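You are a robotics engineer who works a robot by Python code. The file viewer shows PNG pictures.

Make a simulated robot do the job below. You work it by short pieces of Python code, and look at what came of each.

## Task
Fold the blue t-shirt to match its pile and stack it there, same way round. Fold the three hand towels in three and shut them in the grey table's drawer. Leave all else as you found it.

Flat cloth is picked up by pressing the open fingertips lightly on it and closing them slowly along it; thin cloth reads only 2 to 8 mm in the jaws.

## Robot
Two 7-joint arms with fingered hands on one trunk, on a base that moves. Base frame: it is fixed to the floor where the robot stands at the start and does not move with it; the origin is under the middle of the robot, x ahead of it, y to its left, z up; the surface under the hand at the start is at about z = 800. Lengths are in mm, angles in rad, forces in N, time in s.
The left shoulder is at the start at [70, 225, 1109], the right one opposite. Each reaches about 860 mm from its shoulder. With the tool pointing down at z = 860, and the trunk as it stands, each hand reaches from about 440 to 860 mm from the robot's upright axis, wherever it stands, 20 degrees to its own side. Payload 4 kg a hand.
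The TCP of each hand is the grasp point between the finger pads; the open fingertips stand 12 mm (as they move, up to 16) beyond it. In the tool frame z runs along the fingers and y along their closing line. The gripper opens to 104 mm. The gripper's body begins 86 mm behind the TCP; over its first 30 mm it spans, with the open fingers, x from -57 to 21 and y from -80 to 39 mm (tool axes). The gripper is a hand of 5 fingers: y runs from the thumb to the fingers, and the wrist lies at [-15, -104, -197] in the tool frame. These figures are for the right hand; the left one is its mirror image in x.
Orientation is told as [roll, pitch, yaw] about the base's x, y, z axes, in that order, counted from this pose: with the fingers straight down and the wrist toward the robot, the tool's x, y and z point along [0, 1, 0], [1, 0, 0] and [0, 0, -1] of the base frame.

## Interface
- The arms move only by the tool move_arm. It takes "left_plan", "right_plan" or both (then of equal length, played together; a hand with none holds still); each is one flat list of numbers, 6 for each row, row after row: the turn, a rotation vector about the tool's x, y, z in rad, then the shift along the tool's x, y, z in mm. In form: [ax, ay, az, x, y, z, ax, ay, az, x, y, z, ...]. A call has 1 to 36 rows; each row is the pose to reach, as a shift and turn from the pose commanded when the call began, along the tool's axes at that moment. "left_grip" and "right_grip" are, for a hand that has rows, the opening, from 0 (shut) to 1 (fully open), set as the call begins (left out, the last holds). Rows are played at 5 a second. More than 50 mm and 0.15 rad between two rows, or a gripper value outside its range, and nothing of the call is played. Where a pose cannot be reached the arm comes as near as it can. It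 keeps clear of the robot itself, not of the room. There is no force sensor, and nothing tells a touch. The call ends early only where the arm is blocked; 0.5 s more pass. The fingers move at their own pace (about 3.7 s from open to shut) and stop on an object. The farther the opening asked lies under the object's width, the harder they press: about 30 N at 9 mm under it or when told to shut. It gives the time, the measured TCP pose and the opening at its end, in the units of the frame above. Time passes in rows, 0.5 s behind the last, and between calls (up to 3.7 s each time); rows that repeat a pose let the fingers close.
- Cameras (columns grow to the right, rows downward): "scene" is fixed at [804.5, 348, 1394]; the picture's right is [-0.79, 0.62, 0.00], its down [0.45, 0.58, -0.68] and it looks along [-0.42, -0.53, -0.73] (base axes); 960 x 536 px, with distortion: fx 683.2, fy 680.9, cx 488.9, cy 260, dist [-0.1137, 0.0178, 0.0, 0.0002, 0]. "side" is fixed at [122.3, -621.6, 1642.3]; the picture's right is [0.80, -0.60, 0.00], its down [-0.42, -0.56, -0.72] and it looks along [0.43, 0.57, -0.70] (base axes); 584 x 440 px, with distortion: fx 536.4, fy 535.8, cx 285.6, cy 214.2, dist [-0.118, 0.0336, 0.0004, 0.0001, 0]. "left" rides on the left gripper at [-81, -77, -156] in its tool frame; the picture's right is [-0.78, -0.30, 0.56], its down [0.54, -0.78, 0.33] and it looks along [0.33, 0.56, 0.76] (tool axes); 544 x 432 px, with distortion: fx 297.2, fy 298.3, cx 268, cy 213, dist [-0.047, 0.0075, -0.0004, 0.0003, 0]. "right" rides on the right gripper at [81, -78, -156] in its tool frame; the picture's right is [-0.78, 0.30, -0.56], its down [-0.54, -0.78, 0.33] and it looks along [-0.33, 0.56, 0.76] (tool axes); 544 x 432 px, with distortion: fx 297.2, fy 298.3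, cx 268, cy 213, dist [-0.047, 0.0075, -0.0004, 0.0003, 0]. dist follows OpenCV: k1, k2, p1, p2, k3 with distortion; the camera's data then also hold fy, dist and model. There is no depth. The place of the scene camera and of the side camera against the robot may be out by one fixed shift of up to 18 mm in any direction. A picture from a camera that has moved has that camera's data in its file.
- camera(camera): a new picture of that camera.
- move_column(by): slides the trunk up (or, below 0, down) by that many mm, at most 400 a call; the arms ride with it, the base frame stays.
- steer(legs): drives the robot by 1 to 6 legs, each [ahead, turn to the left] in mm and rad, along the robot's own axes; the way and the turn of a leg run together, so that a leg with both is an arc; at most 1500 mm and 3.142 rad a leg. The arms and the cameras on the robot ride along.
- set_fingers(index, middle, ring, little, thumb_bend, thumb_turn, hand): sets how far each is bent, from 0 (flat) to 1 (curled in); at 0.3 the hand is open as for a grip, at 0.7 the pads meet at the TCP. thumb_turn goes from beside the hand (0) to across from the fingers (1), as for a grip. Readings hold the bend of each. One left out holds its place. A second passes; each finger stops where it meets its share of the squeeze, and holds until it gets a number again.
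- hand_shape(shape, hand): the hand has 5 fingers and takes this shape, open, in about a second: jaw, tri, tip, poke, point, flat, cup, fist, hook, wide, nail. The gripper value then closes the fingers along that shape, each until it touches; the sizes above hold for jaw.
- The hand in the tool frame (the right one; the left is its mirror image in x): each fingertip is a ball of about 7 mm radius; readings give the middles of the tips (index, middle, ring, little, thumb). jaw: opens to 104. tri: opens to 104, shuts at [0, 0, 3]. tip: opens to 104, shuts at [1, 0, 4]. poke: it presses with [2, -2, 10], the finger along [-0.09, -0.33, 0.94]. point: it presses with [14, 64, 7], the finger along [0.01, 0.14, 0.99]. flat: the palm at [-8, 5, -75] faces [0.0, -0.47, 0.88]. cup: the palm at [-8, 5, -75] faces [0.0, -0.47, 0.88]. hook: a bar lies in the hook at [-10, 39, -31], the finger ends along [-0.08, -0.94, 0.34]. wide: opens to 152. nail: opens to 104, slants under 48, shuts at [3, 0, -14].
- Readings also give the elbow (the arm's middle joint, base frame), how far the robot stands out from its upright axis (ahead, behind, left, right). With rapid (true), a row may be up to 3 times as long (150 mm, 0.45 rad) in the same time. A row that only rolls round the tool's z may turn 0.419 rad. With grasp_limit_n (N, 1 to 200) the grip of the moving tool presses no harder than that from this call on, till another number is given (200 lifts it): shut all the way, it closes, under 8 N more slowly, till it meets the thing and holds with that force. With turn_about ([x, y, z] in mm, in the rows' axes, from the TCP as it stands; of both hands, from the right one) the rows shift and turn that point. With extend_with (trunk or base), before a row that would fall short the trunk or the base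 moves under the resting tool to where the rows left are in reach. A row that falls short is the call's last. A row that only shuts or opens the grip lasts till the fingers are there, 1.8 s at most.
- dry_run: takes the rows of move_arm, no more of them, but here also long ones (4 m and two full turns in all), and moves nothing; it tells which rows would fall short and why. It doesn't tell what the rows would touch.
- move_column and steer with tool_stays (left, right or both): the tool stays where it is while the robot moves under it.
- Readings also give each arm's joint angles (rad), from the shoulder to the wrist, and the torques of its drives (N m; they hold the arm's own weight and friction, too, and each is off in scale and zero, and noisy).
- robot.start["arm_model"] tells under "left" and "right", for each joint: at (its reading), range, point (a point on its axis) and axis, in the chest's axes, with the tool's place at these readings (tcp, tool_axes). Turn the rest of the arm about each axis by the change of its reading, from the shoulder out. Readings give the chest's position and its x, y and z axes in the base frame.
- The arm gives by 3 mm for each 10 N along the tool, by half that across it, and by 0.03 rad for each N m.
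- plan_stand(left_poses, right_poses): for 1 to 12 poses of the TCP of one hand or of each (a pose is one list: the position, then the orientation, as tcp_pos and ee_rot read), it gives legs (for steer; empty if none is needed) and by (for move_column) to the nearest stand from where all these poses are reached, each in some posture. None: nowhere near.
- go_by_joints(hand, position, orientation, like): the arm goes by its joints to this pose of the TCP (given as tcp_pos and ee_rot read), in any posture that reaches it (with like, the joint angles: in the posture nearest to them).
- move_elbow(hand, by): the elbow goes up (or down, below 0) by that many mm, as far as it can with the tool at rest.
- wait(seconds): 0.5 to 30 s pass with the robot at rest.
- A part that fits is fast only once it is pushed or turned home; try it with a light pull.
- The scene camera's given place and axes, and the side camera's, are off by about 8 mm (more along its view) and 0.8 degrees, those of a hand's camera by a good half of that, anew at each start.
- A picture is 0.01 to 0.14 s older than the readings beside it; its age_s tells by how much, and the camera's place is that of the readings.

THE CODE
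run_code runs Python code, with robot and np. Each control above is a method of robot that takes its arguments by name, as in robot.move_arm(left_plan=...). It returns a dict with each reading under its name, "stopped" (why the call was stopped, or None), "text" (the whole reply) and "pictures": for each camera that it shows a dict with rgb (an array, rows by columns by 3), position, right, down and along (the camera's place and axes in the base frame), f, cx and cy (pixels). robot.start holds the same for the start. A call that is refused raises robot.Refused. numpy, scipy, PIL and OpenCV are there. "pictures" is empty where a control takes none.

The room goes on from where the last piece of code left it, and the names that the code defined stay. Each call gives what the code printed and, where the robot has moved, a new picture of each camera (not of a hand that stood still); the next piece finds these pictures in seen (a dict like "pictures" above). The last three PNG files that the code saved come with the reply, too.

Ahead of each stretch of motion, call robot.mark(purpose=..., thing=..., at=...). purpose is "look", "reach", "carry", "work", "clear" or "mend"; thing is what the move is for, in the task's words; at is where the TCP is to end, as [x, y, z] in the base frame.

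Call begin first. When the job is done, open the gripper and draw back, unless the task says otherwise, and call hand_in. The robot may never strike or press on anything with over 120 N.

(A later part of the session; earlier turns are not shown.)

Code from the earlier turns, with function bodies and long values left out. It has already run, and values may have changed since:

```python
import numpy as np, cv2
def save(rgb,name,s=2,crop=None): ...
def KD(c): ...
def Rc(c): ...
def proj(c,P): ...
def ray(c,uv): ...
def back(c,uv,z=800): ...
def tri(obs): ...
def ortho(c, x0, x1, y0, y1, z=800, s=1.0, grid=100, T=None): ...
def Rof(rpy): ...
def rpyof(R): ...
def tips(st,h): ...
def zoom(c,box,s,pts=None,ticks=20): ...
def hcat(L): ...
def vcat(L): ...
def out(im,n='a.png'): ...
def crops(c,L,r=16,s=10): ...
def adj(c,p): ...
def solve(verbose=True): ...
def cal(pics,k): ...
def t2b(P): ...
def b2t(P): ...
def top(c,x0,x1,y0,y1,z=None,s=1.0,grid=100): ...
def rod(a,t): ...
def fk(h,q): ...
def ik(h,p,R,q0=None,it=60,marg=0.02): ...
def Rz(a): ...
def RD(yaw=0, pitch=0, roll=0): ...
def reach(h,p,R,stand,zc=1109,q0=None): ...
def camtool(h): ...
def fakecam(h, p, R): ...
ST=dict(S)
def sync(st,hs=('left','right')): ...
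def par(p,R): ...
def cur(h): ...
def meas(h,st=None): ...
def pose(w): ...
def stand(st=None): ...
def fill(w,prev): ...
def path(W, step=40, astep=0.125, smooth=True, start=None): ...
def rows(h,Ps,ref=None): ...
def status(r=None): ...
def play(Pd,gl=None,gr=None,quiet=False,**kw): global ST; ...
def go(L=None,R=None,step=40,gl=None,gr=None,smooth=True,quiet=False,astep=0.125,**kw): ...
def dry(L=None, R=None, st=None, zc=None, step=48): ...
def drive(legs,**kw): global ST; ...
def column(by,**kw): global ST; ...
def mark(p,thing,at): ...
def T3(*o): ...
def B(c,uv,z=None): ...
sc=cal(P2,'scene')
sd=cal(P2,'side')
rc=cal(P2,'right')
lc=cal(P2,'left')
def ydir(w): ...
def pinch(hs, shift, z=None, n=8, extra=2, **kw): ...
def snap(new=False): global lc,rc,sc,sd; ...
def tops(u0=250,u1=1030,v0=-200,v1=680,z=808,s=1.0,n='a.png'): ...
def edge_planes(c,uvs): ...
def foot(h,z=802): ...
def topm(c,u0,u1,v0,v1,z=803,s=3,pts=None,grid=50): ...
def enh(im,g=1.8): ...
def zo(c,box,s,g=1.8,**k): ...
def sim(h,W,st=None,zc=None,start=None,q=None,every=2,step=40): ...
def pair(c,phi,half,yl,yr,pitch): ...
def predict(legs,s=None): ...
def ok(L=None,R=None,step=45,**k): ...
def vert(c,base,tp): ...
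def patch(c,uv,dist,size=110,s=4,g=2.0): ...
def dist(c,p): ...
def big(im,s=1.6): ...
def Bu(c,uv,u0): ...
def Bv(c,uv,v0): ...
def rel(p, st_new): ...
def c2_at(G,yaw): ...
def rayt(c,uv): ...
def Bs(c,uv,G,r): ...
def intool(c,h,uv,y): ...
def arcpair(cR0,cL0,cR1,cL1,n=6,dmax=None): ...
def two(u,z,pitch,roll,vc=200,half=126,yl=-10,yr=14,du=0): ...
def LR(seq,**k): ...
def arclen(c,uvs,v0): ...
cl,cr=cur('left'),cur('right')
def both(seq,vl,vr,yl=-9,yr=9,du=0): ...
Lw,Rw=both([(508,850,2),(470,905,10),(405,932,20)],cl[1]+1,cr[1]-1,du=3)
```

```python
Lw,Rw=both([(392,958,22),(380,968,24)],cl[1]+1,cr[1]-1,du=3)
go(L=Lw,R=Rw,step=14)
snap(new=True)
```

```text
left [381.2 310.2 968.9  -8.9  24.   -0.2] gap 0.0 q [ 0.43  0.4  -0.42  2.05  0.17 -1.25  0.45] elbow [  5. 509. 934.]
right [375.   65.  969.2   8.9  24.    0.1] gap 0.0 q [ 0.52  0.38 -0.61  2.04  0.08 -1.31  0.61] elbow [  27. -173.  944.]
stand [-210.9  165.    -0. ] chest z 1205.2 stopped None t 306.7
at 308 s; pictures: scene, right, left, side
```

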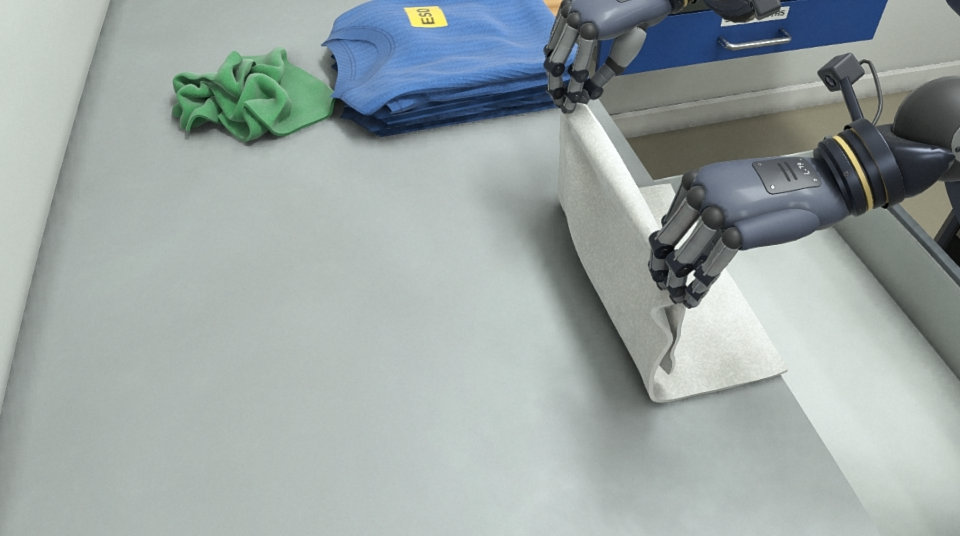

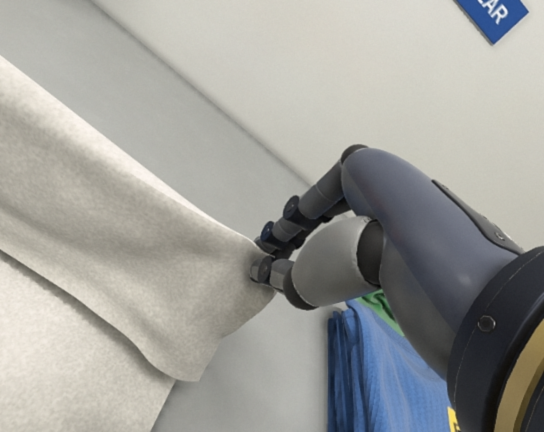

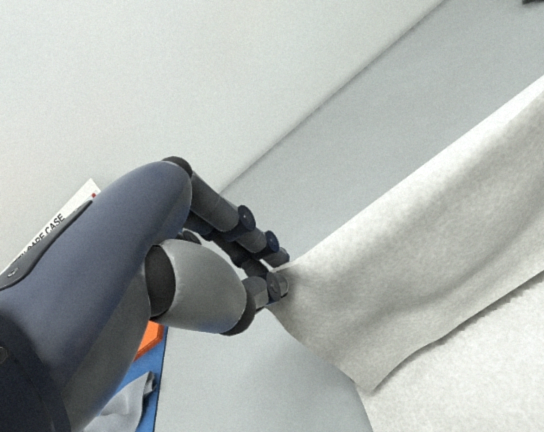

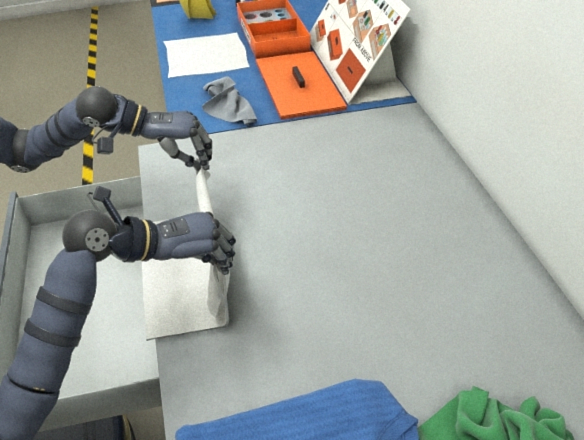

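```python
Lw,Rw=both([(338,948,28),(290,915,33),(255,870,38),(241,832,42)],cl[1]+1,cr[1]-1,du=1)
if ok(L=Lw,R=Rw): go(L=Lw,R=Rw,step=18)
snap(new=True)
tops(150,480,-20,400,z=812,s=1.8)
```

```text
left [239.9 310.5 834.1  -9.1  42.1   0. ] gap 0.0 q [-0.42  0.28 -0.29  2.13 -0.6  -0.35  0.74] elbow [-252.  476.  907.]
right [238.8  65.9 833.9   8.9  42.2   0.3] gap 0.0 q [-0.25  0.42 -0.62  2.1  -0.95 -0.62  1.17] elbow [-200. -186.  906.]
stand [-210.9  165.    -0. ] chest z 1206.1 stopped None t 310.7
at 311 s; pictures: scene, right, left, side, a.png
```

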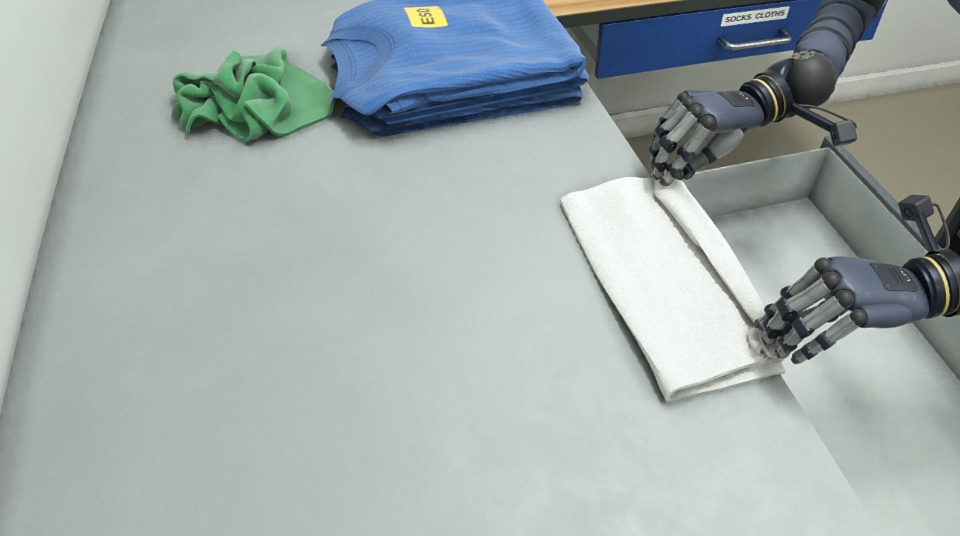

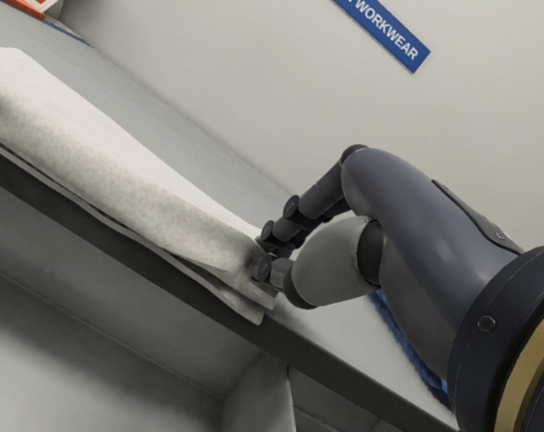

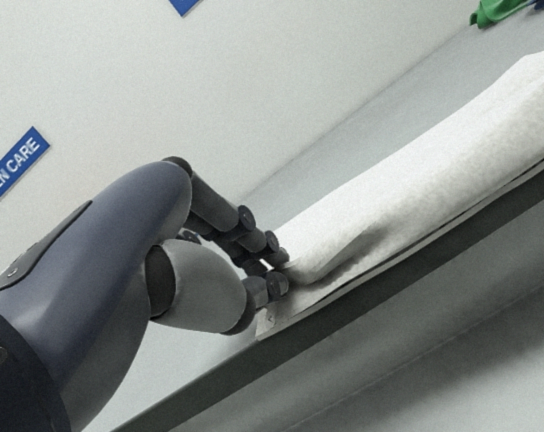

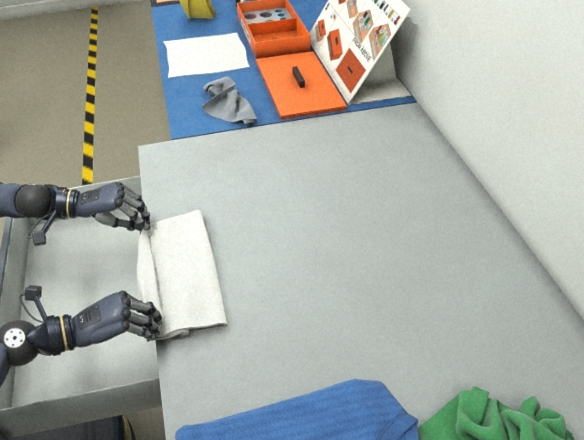

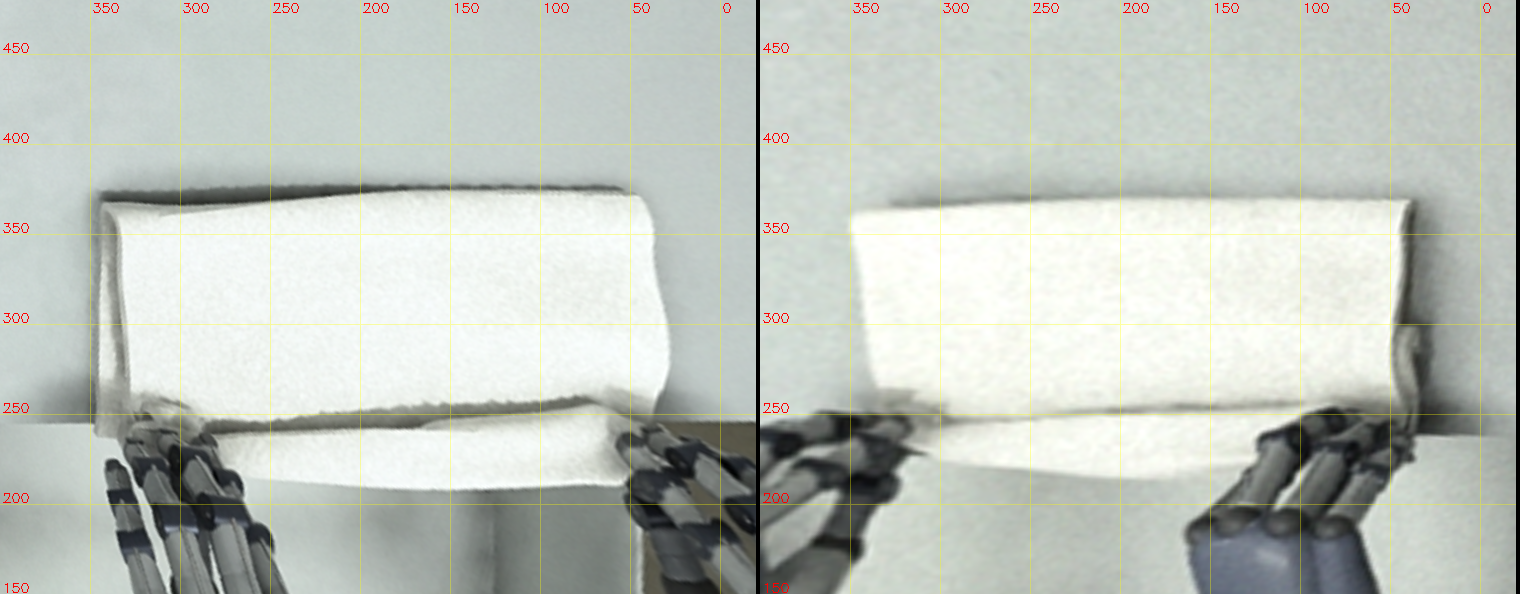

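```python
cl,cr=cur('left'),cur('right')
mark('reach','white hand towel (all layers)',(238,190,802))
play({'left':np.array([cl+[-2,0,1,0,0,0]]*2),'right':np.array([cr+[-2,0,1,0,0,0]]*2)},gl=0.45,gr=0.45,quiet=True)
Lw,Rw=both([(215,834,44),(200,822,45)],311,70,yl=-8,yr=8)
go(L=Lw,R=Rw,step=14)
snap(new=True)
tops(150,480,-20,400,z=812,s=1.8)
```

```text
left [198.6 311.2 822.7  -8.1  45.    0.1] gap 46.9 q [-0.61  0.12 -0.19  2.14 -0.75 -0.12  0.74] elbow [-312.  424.  925.]
right [199.5  70.3 822.6   7.8  45.    0.2] gap 47.5 q [-0.41  0.38 -0.6   2.1  -1.28 -0.56  1.38] elbow [-249. -171.  913.]
stand [-210.9  165.    -0. ] chest z 1205.5 stopped None t 313.1
at 313 s; pictures: scene, right, left, side, a.png
```

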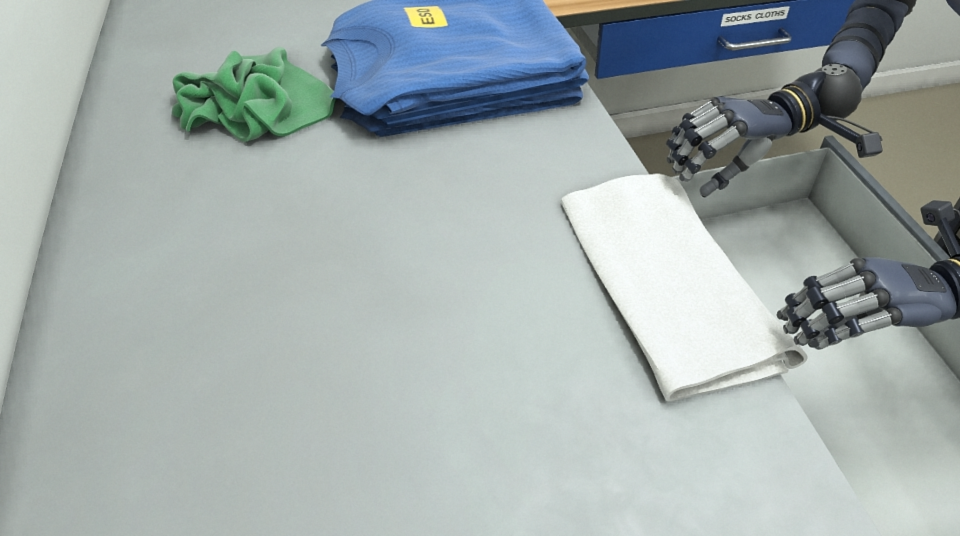

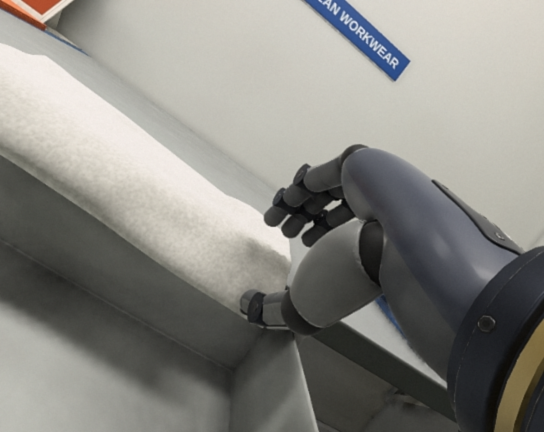

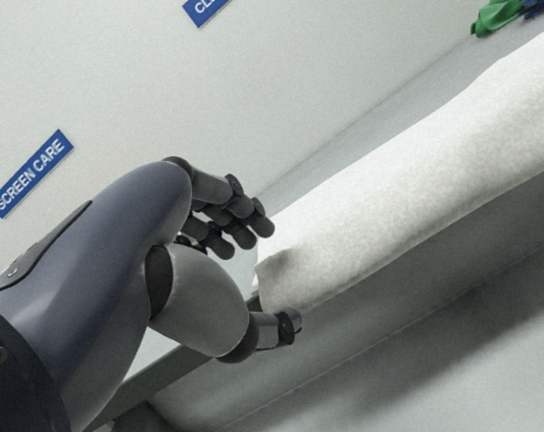

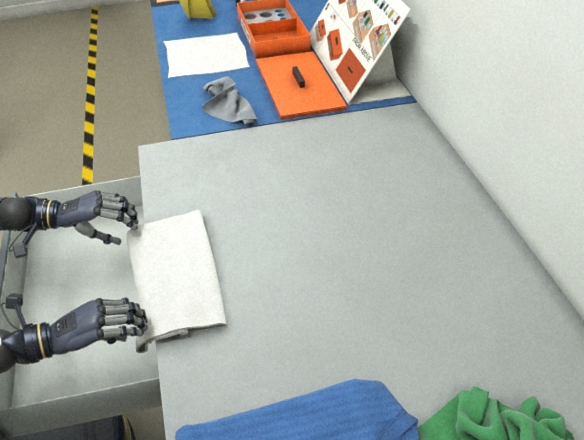

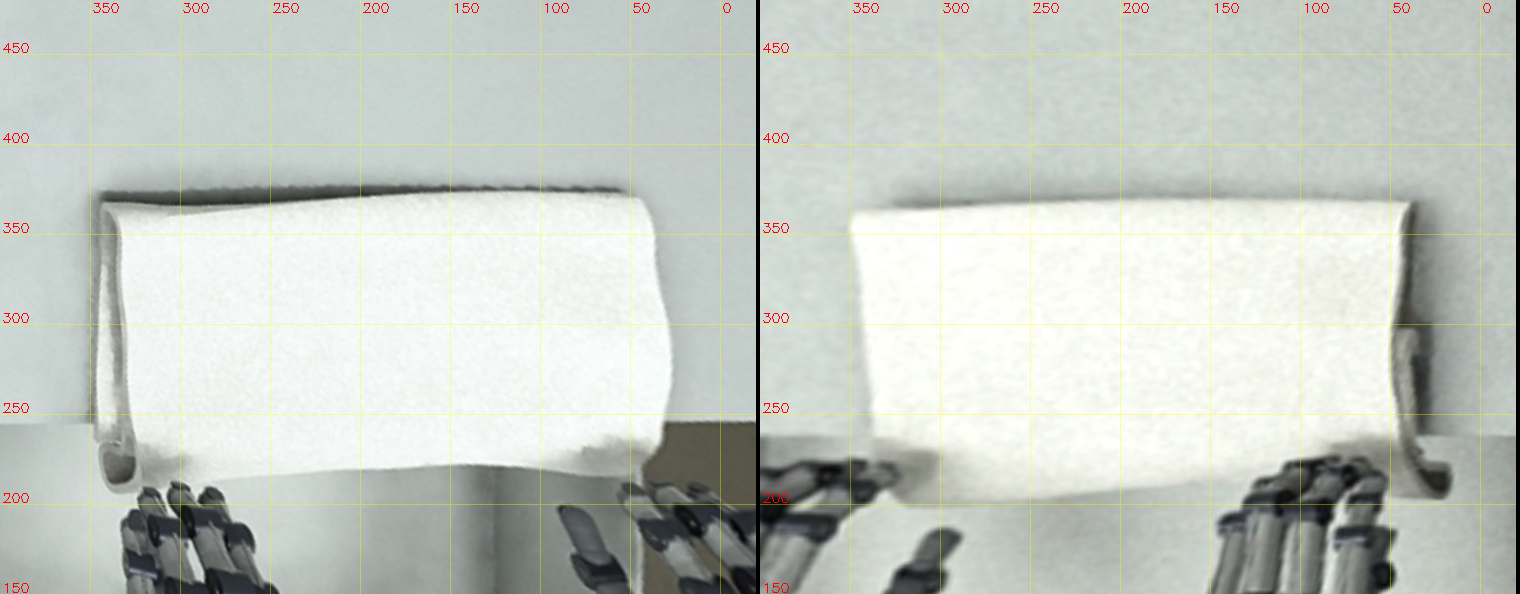

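```python
out(vcat([zo(sc,(640,320,820,415),7,g=1.0),zo(sd,(120,295,240,365),10,g=1.0)]),'a.png')
out(hcat([zo(lc,(230,180,400,340),4,g=1.1),zo(rc,(160,180,330,350),4,g=1.1)]),'b.png')
```

```text
at 313 s; pictures: a.png, b.png
```

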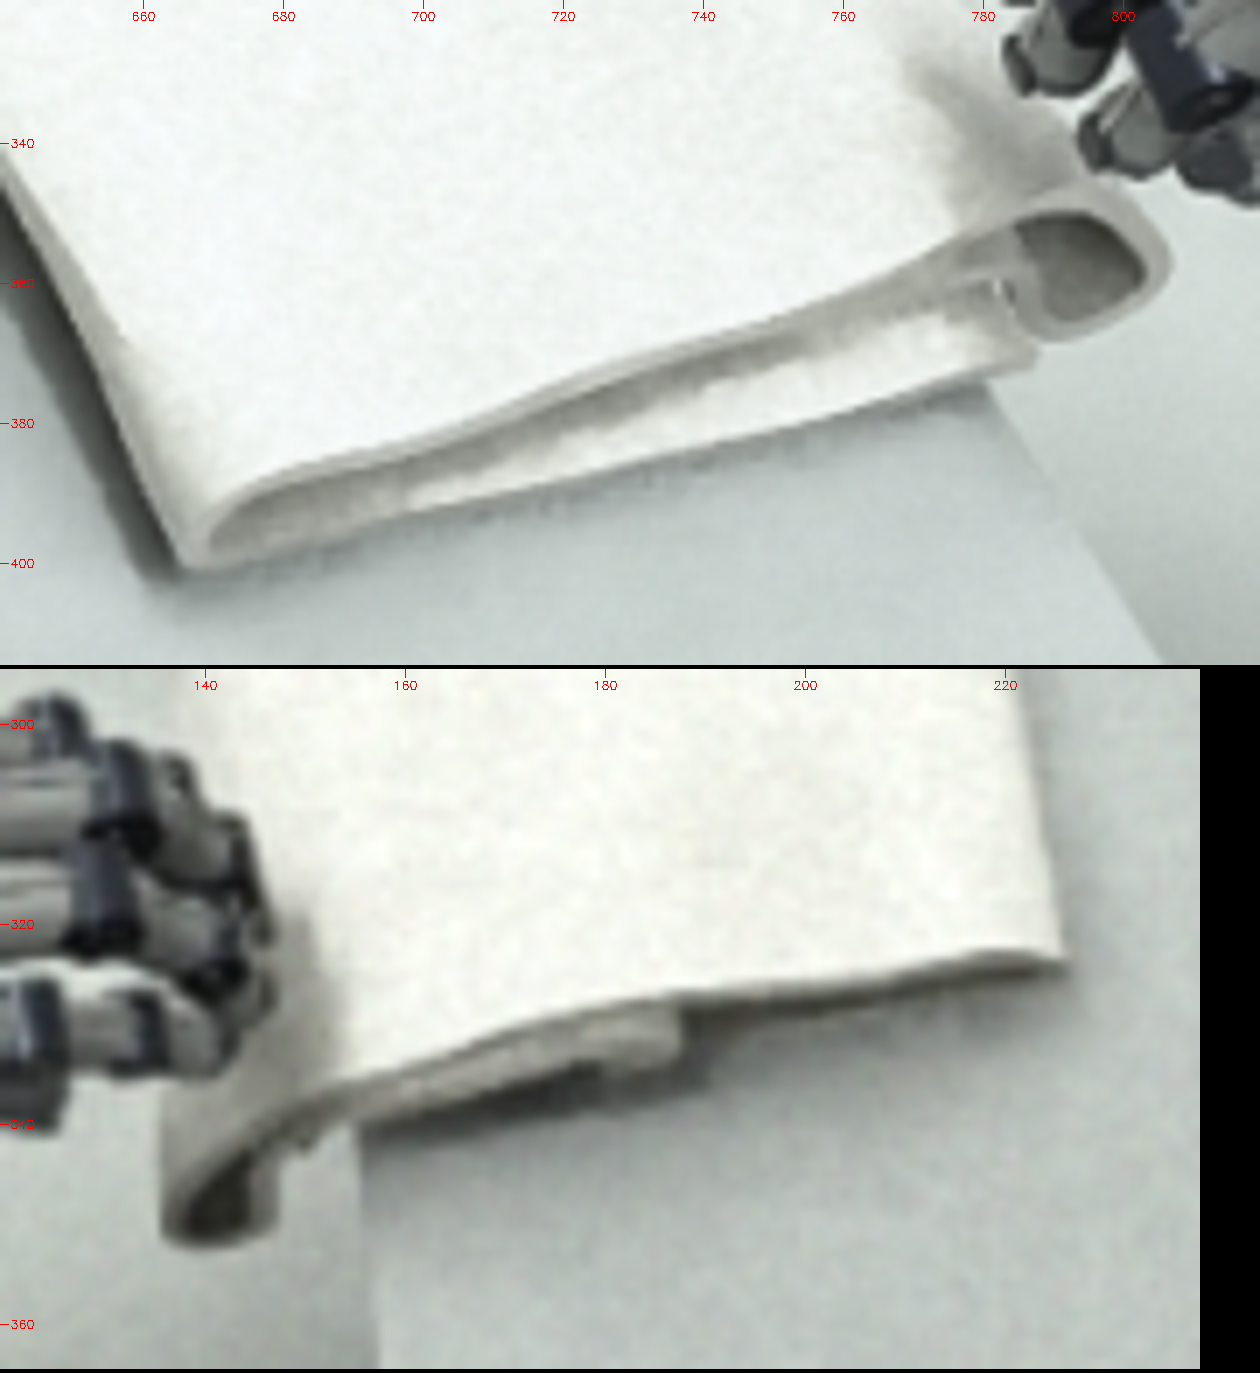

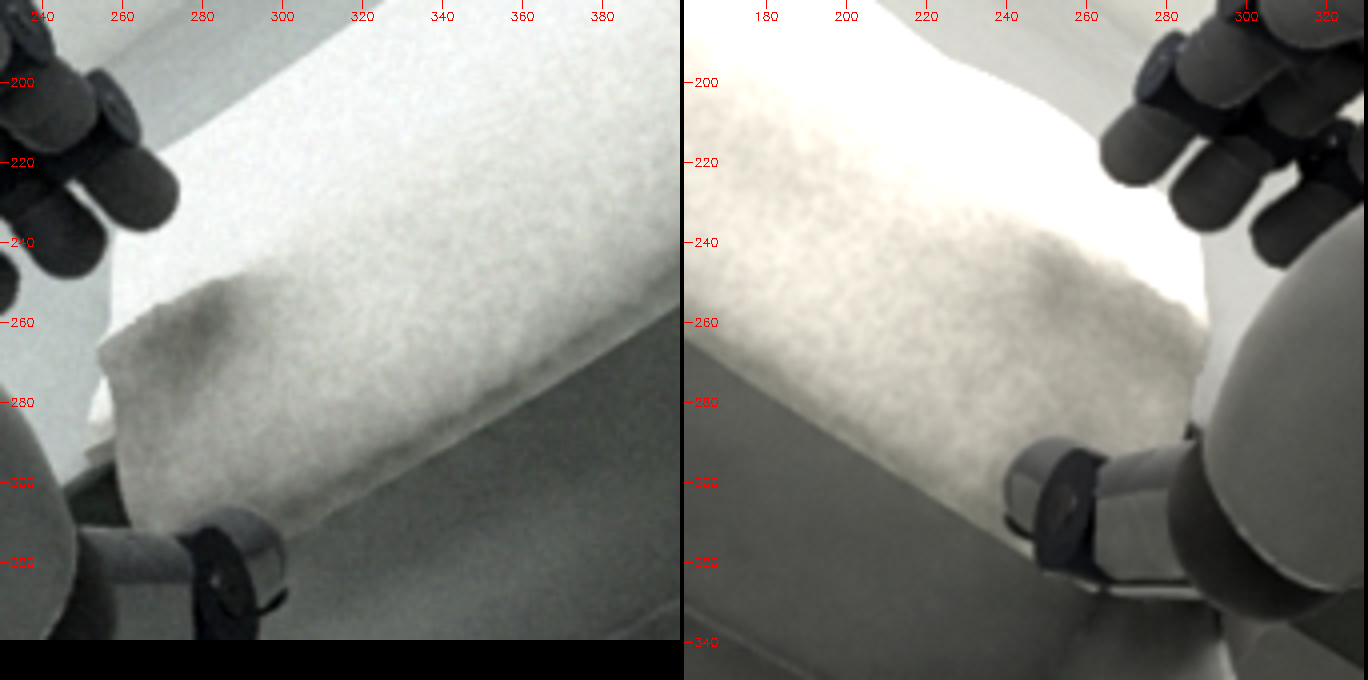

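```python
for v0 in (328,335):
    print(v0,[Bv(sc,uv,v0).round()[[0,2]].tolist() for uv in ((668,392),(720,377),(765,358),(780,351),(792,346),(801,349),(806,357),(800,364),(791,368),(783,361))])
for v0 in (38,46):
    print(v0,[Bv(sd,uv,v0).round()[[0,2]].tolist() for uv in ((226,323),(186,328),(160,335),(147,338),(138,344),(136,350),(141,352),(147,349))])
for u0 in (205,212):
    print(u0,[Bu(lc,uv,u0).round().tolist() for uv in ((255,267),(258,290),(263,311),(300,312))],[Bu(rc,uv,u0).round().tolist() for uv in ((290,262),(286,286),(246,318))])
```

```text
328 [[356.0, 798.0], [299.0, 801.0], [251.0, 815.0], [236.0, 821.0], [223.0, 824.0], [208.0, 813.0], [194.0, 793.0], [197.0, 781.0], [207.0, 778.0], [224.0, 798.0]]
335 [[362.0, 812.0], [306.0, 814.0], [260.0, 828.0], [245.0, 834.0], [232.0, 837.0], [218.0, 826.0], [204.0, 807.0], [207.0, 795.0], [217.0, 792.0], [233.0, 812.0]]
38 [[368.0, 815.0], [297.0, 826.0], [249.0, 821.0], [226.0, 820.0], [207.0, 807.0], [199.0, 789.0], [206.0, 780.0], [219.0, 785.0]]
46 [[368.0, 803.0], [296.0, 814.0], [248.0, 809.0], [224.0, 808.0], [205.0, 795.0], [197.0, 777.0], [204.0, 767.0], [217.0, 773.0]]
205 [[205.0, 319.0, 828.0], [205.0, 327.0, 813.0], [205.0, 334.0, 799.0], [205.0, 314.0, 784.0]] [[205.0, 55.0, 826.0], [205.0, 46.0, 810.0], [205.0, 54.0, 774.0]]
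212 [[212.0, 321.0, 826.0], [212.0, 330.0, 811.0], [212.0, 337.0, 796.0], [212.0, 316.0, 780.0]] [[212.0, 52.0, 824.0], [212.0, 43.0, 807.0], [212.0, 52.0, 770.0]]
at 313 s; pictures: none, as the robot has not moved
```

```python
mark('mend','white hand towel (uneven second fold)',(378,190,975))
go(L=[(196,308,820,-8,52,0),(213,308,809.5,-8,55,0)],R=[(196,70,810,8,52,0),(214,70,796,8,55,0)],gl=0.56,gr=0.56,step=8,quiet=True)
snap(new=True)
out(hcat([zo(lc,(200,160,400,370),3,g=1.1),zo(rc,(140,160,340,370),3,g=1.1),zo(sc,(740,300,860,400),5,g=1.0)]),'a.png')
status()
```

```text
left [211.4 307.9 810.6  -8.1  55.   -0.1] gap 57.6 q [-0.59 -0.12 -0.03  1.95 -0.71  0.29  0.58] elbow [-305.  351.  921.]
right [212.8  70.1 796.2   7.7  55.1   0.4] gap 57.8 q [-0.33  0.39 -0.67  1.86 -1.84 -0.64  1.98] elbow [-227. -176.  907.]
stand [-210.9  165.    -0. ] chest z 1205.2 stopped None t 314.7
at 315 s; pictures: scene, right, left, side, a.png
```

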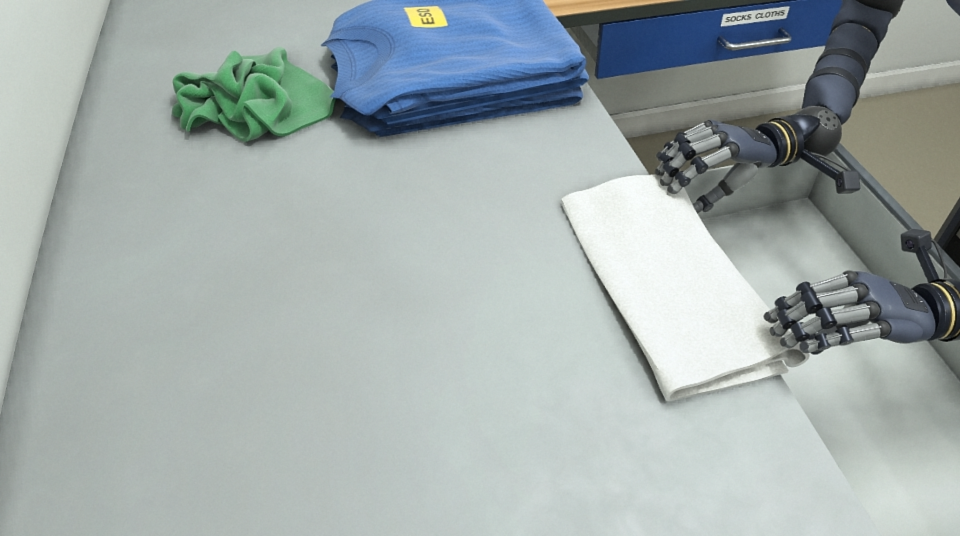

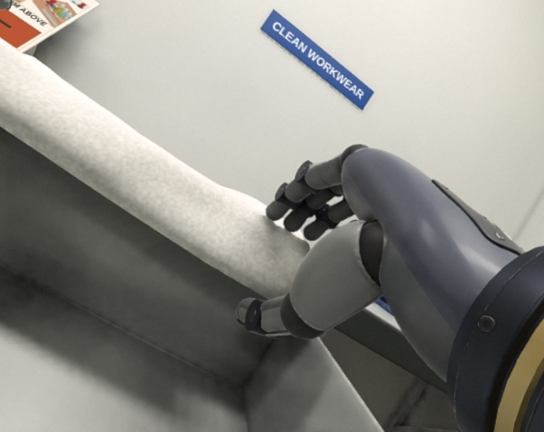

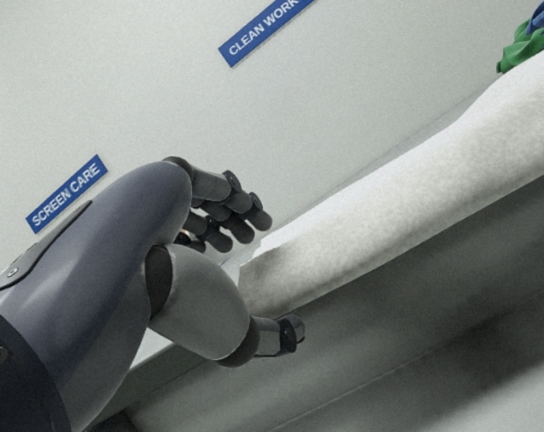

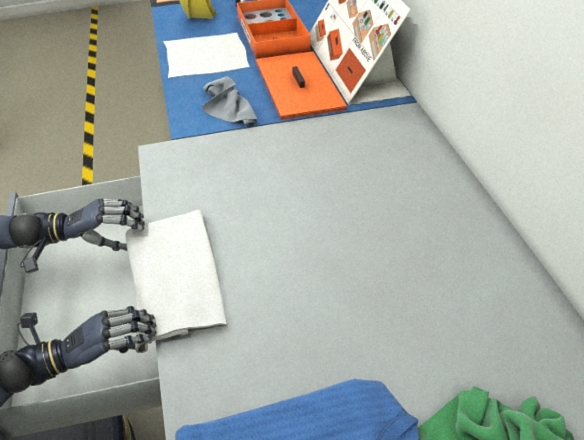

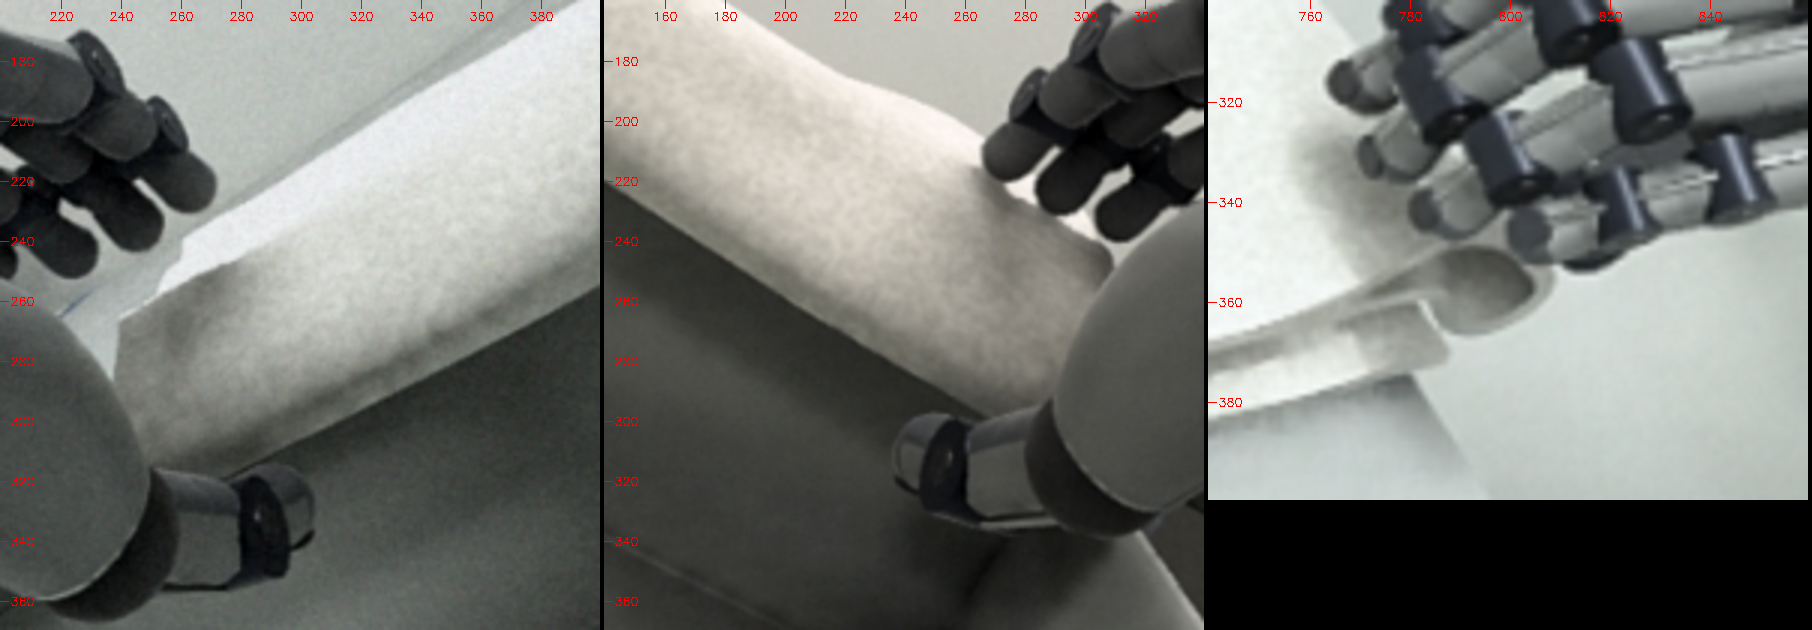

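```python
def closing(sh,n=8,extra=3,gl=0.0,gr=0.0,**kw):
    Pd={}
    for h,s in sh.items():
        c_=cur(h); R_=RD(*c_[3:6])
        Pd[h]=np.array([np.r_[c_[:3]+R_@(np.array(s,float)*min(1,(i+1)/n)),c_[3:]] for i in range(n+extra)])
    play(Pd,gl=gl if 'left' in sh else None,gr=gr if 'right' in sh else None,**kw)
closing({'left':(0,3,-3),'right':(0,12,-4)},n=9,quiet=True)
print(ST['left_fingertips'],ST['right_fingertips'])
Lw,Rw=both([(228,855,48),(290,925,36),(372,975,26)],309,68,yl=-8,yr=8)
if ok(L=Lw,R=Rw): go(L=Lw,R=Rw,step=20)
snap(new=True)
out(hcat([zo(sc,(600,230,800,420),4,g=1.0),zo(sd,(130,200,260,350),5,g=1.0)]),'a.png')
```

```text
[[-5.5, 5.4, 4.9], [10.9, 5.2, 6.2], [28.6, 0.3, 0.5], [42.8, 2.8, -11.7], [-0.5, -10.9, 3.7]] [[6.0, 2.8, 3.5], [-10.1, 3.9, 3.9], [-27.5, -0.2, 0.5], [-43.1, 1.3, -12.0], [0.7, -14.9, 4.3]]
left [371.  308.6 975.1  -8.1  26.1   0.1] gap 0.0 q [ 0.33  0.22 -0.28  2.11  0.08 -1.28  0.27] elbow [-17. 456. 906.]
right [370.8  68.1 975.8   7.8  26.4   0.3] gap 0.0 q [ 0.45  0.31 -0.55  2.08 -0.   -1.3   0.55] elbow [  13. -152.  927.]
stand [-210.9  165.    -0. ] chest z 1205.0 stopped None t 321.5
at 322 s; pictures: scene, right, left, side, a.png
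```

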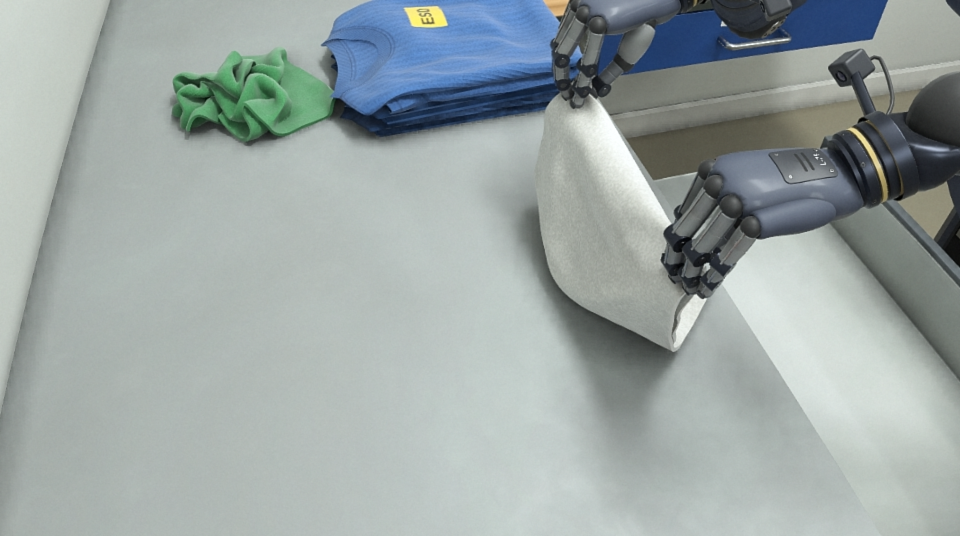

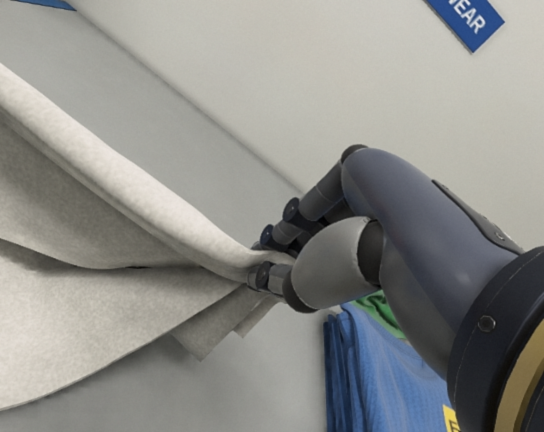

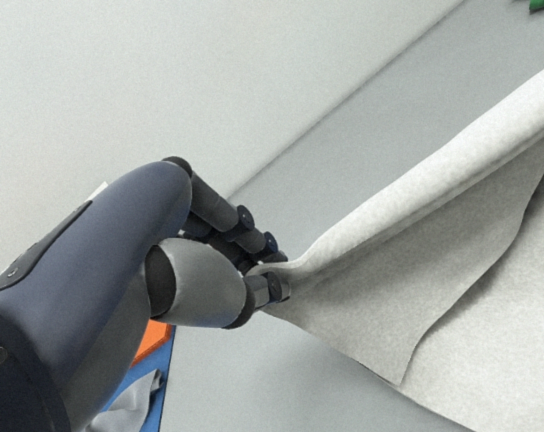

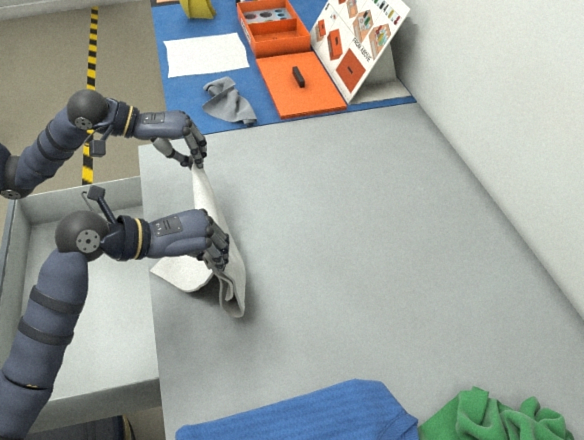

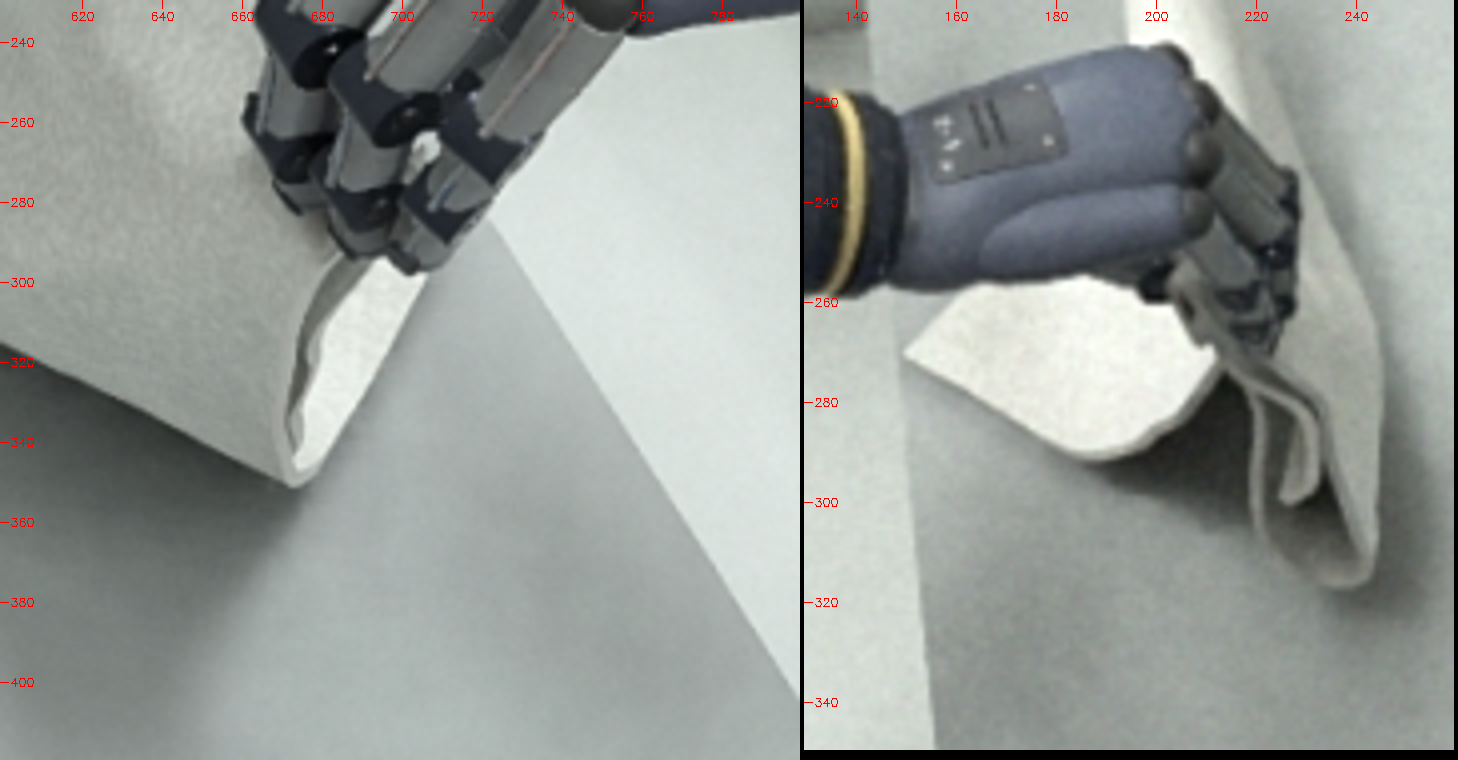

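```python
mark('mend','white hand towel (lay with the loose panel on top)',(580,190,832))
drive([[65,0]],tool_stays='both')
Lw,Rw=both([(440,962,18),(510,915,10),(560,865,4),(582,836,0)],310,67,yl=-8,yr=8)
if ok(L=Lw,R=Rw): go(L=Lw,R=Rw,step=18)
snap(new=True)
tops(200,650,-20,420,z=808,s=1.7)
```

```text
left [370.7 308.6 975.6  -8.1  26.1   0.1] gap 0.0 q [ 0.18  0.24 -0.29  2.33  0.03 -1.35  0.3 ] elbow [  1. 464. 893.]
right [370.7  67.9 976.    8.   26.    0. ] gap 0.0 q [ 0.34  0.35 -0.58  2.29 -0.07 -1.41  0.58] elbow [  43. -163.  915.]
stand [-143.4  167.    -0.1] chest z 1205.6 stopped None t 324.3
left [581.2 309.6 835.9  -8.3   0.1   0. ] gap 0.0 q [ 0.86  0.15 -0.51  0.98  0.35 -1.08  0.2 ] elbow [ 184.  430. 1005.]
right [581.6  67.5 836.1   8.1  -0.2   0.1] gap 0.0 q [ 0.91  0.09 -0.61  0.92  0.34 -1.07  0.31] elbow [ 193.  -78. 1016.]
stand [-143.5  166.9   -0.1] chest z 1205.8 stopped None t 328.1
at 330 s; pictures: scene, right, left, side, a.png
```

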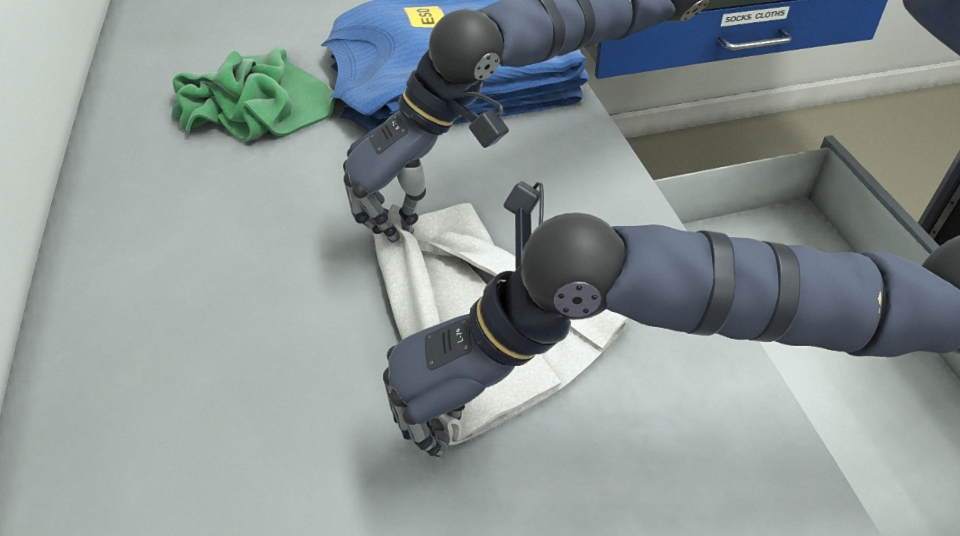

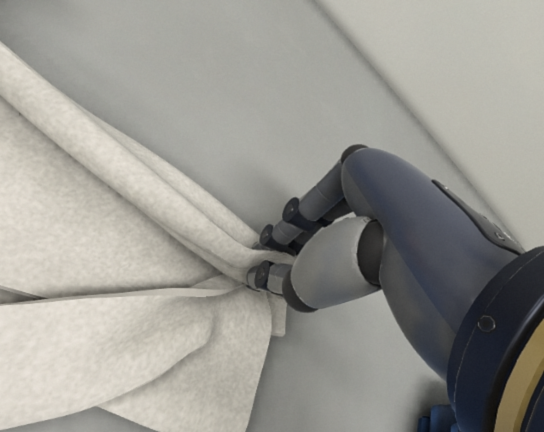

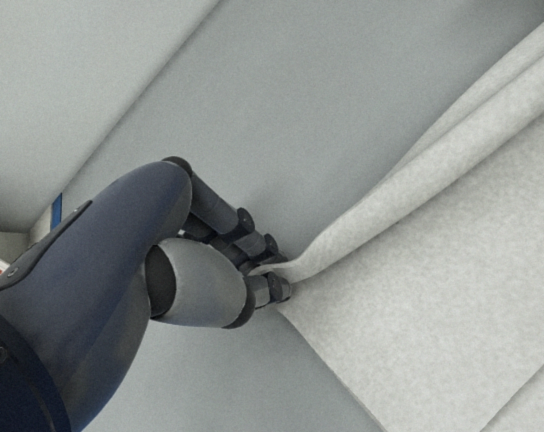

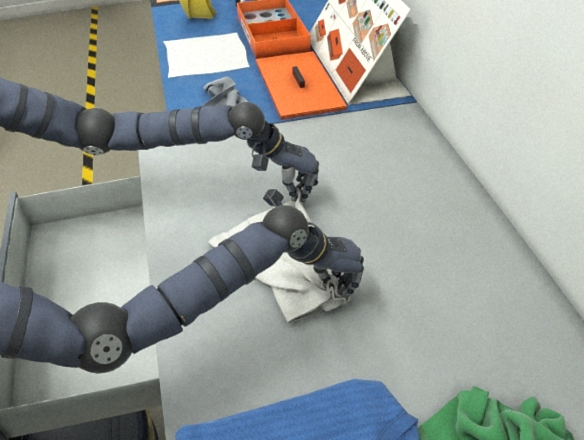

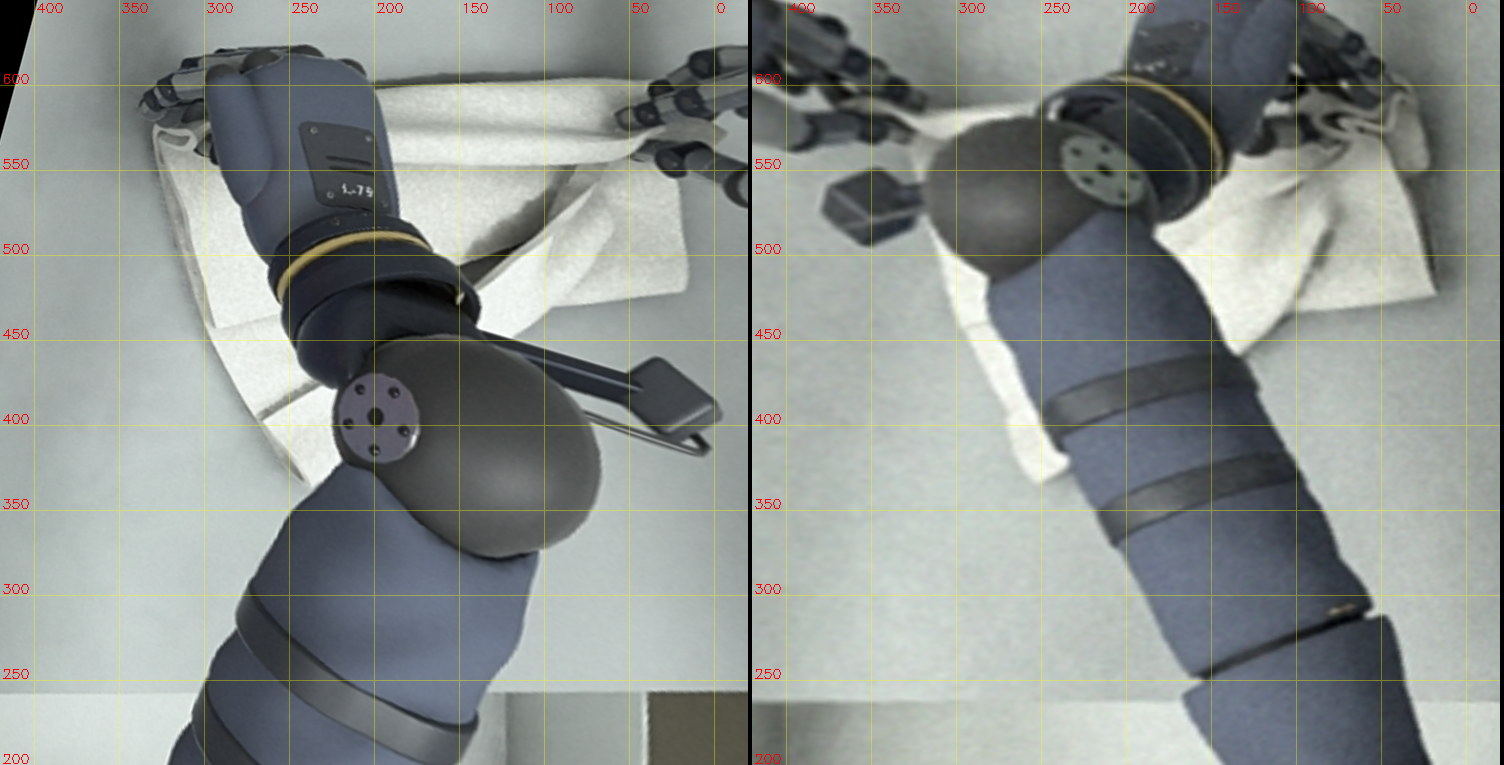

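```python
Lw=[(605,312,836,-8,8,0),(618,314,826,-8,12,0)]; Rw=[(612,64,838,8,10,0),(632,62,830,8,18,0)]
if ok(L=Lw,R=Rw):
    go(L=Lw,R=Rw,step=14,quiet=True)
    cl=cur('left')
    play({'left':np.array([cl]*2)},gl=0.3,quiet=True)
    go(L=[(618,320,862,-8,12,0),(540,345,915,-15,14,0),(440,350,930,-25,14,0)],step=30)
snap(new=True)
tops(250,700,-20,420,z=808,s=1.7)
```

```text
left [439.4 349.3 930.8 -25.3  14.2   0.2] gap 32.3 q [ 0.45  0.56 -0.36  1.91  0.66 -1.19  0.1 ] elbow [ 66. 558. 959.]
right [631.6  62.7 833.1   8.1  18.3   0. ] gap 0.0 q [ 0.85  0.09 -0.6   0.85  0.18 -0.65  0.39] elbow [ 182.  -79. 1001.]
stand [-143.5  166.9   -0.1] chest z 1205.8 stopped None t 335.2
at 335 s; pictures: scene, right, left, side, a.png
```

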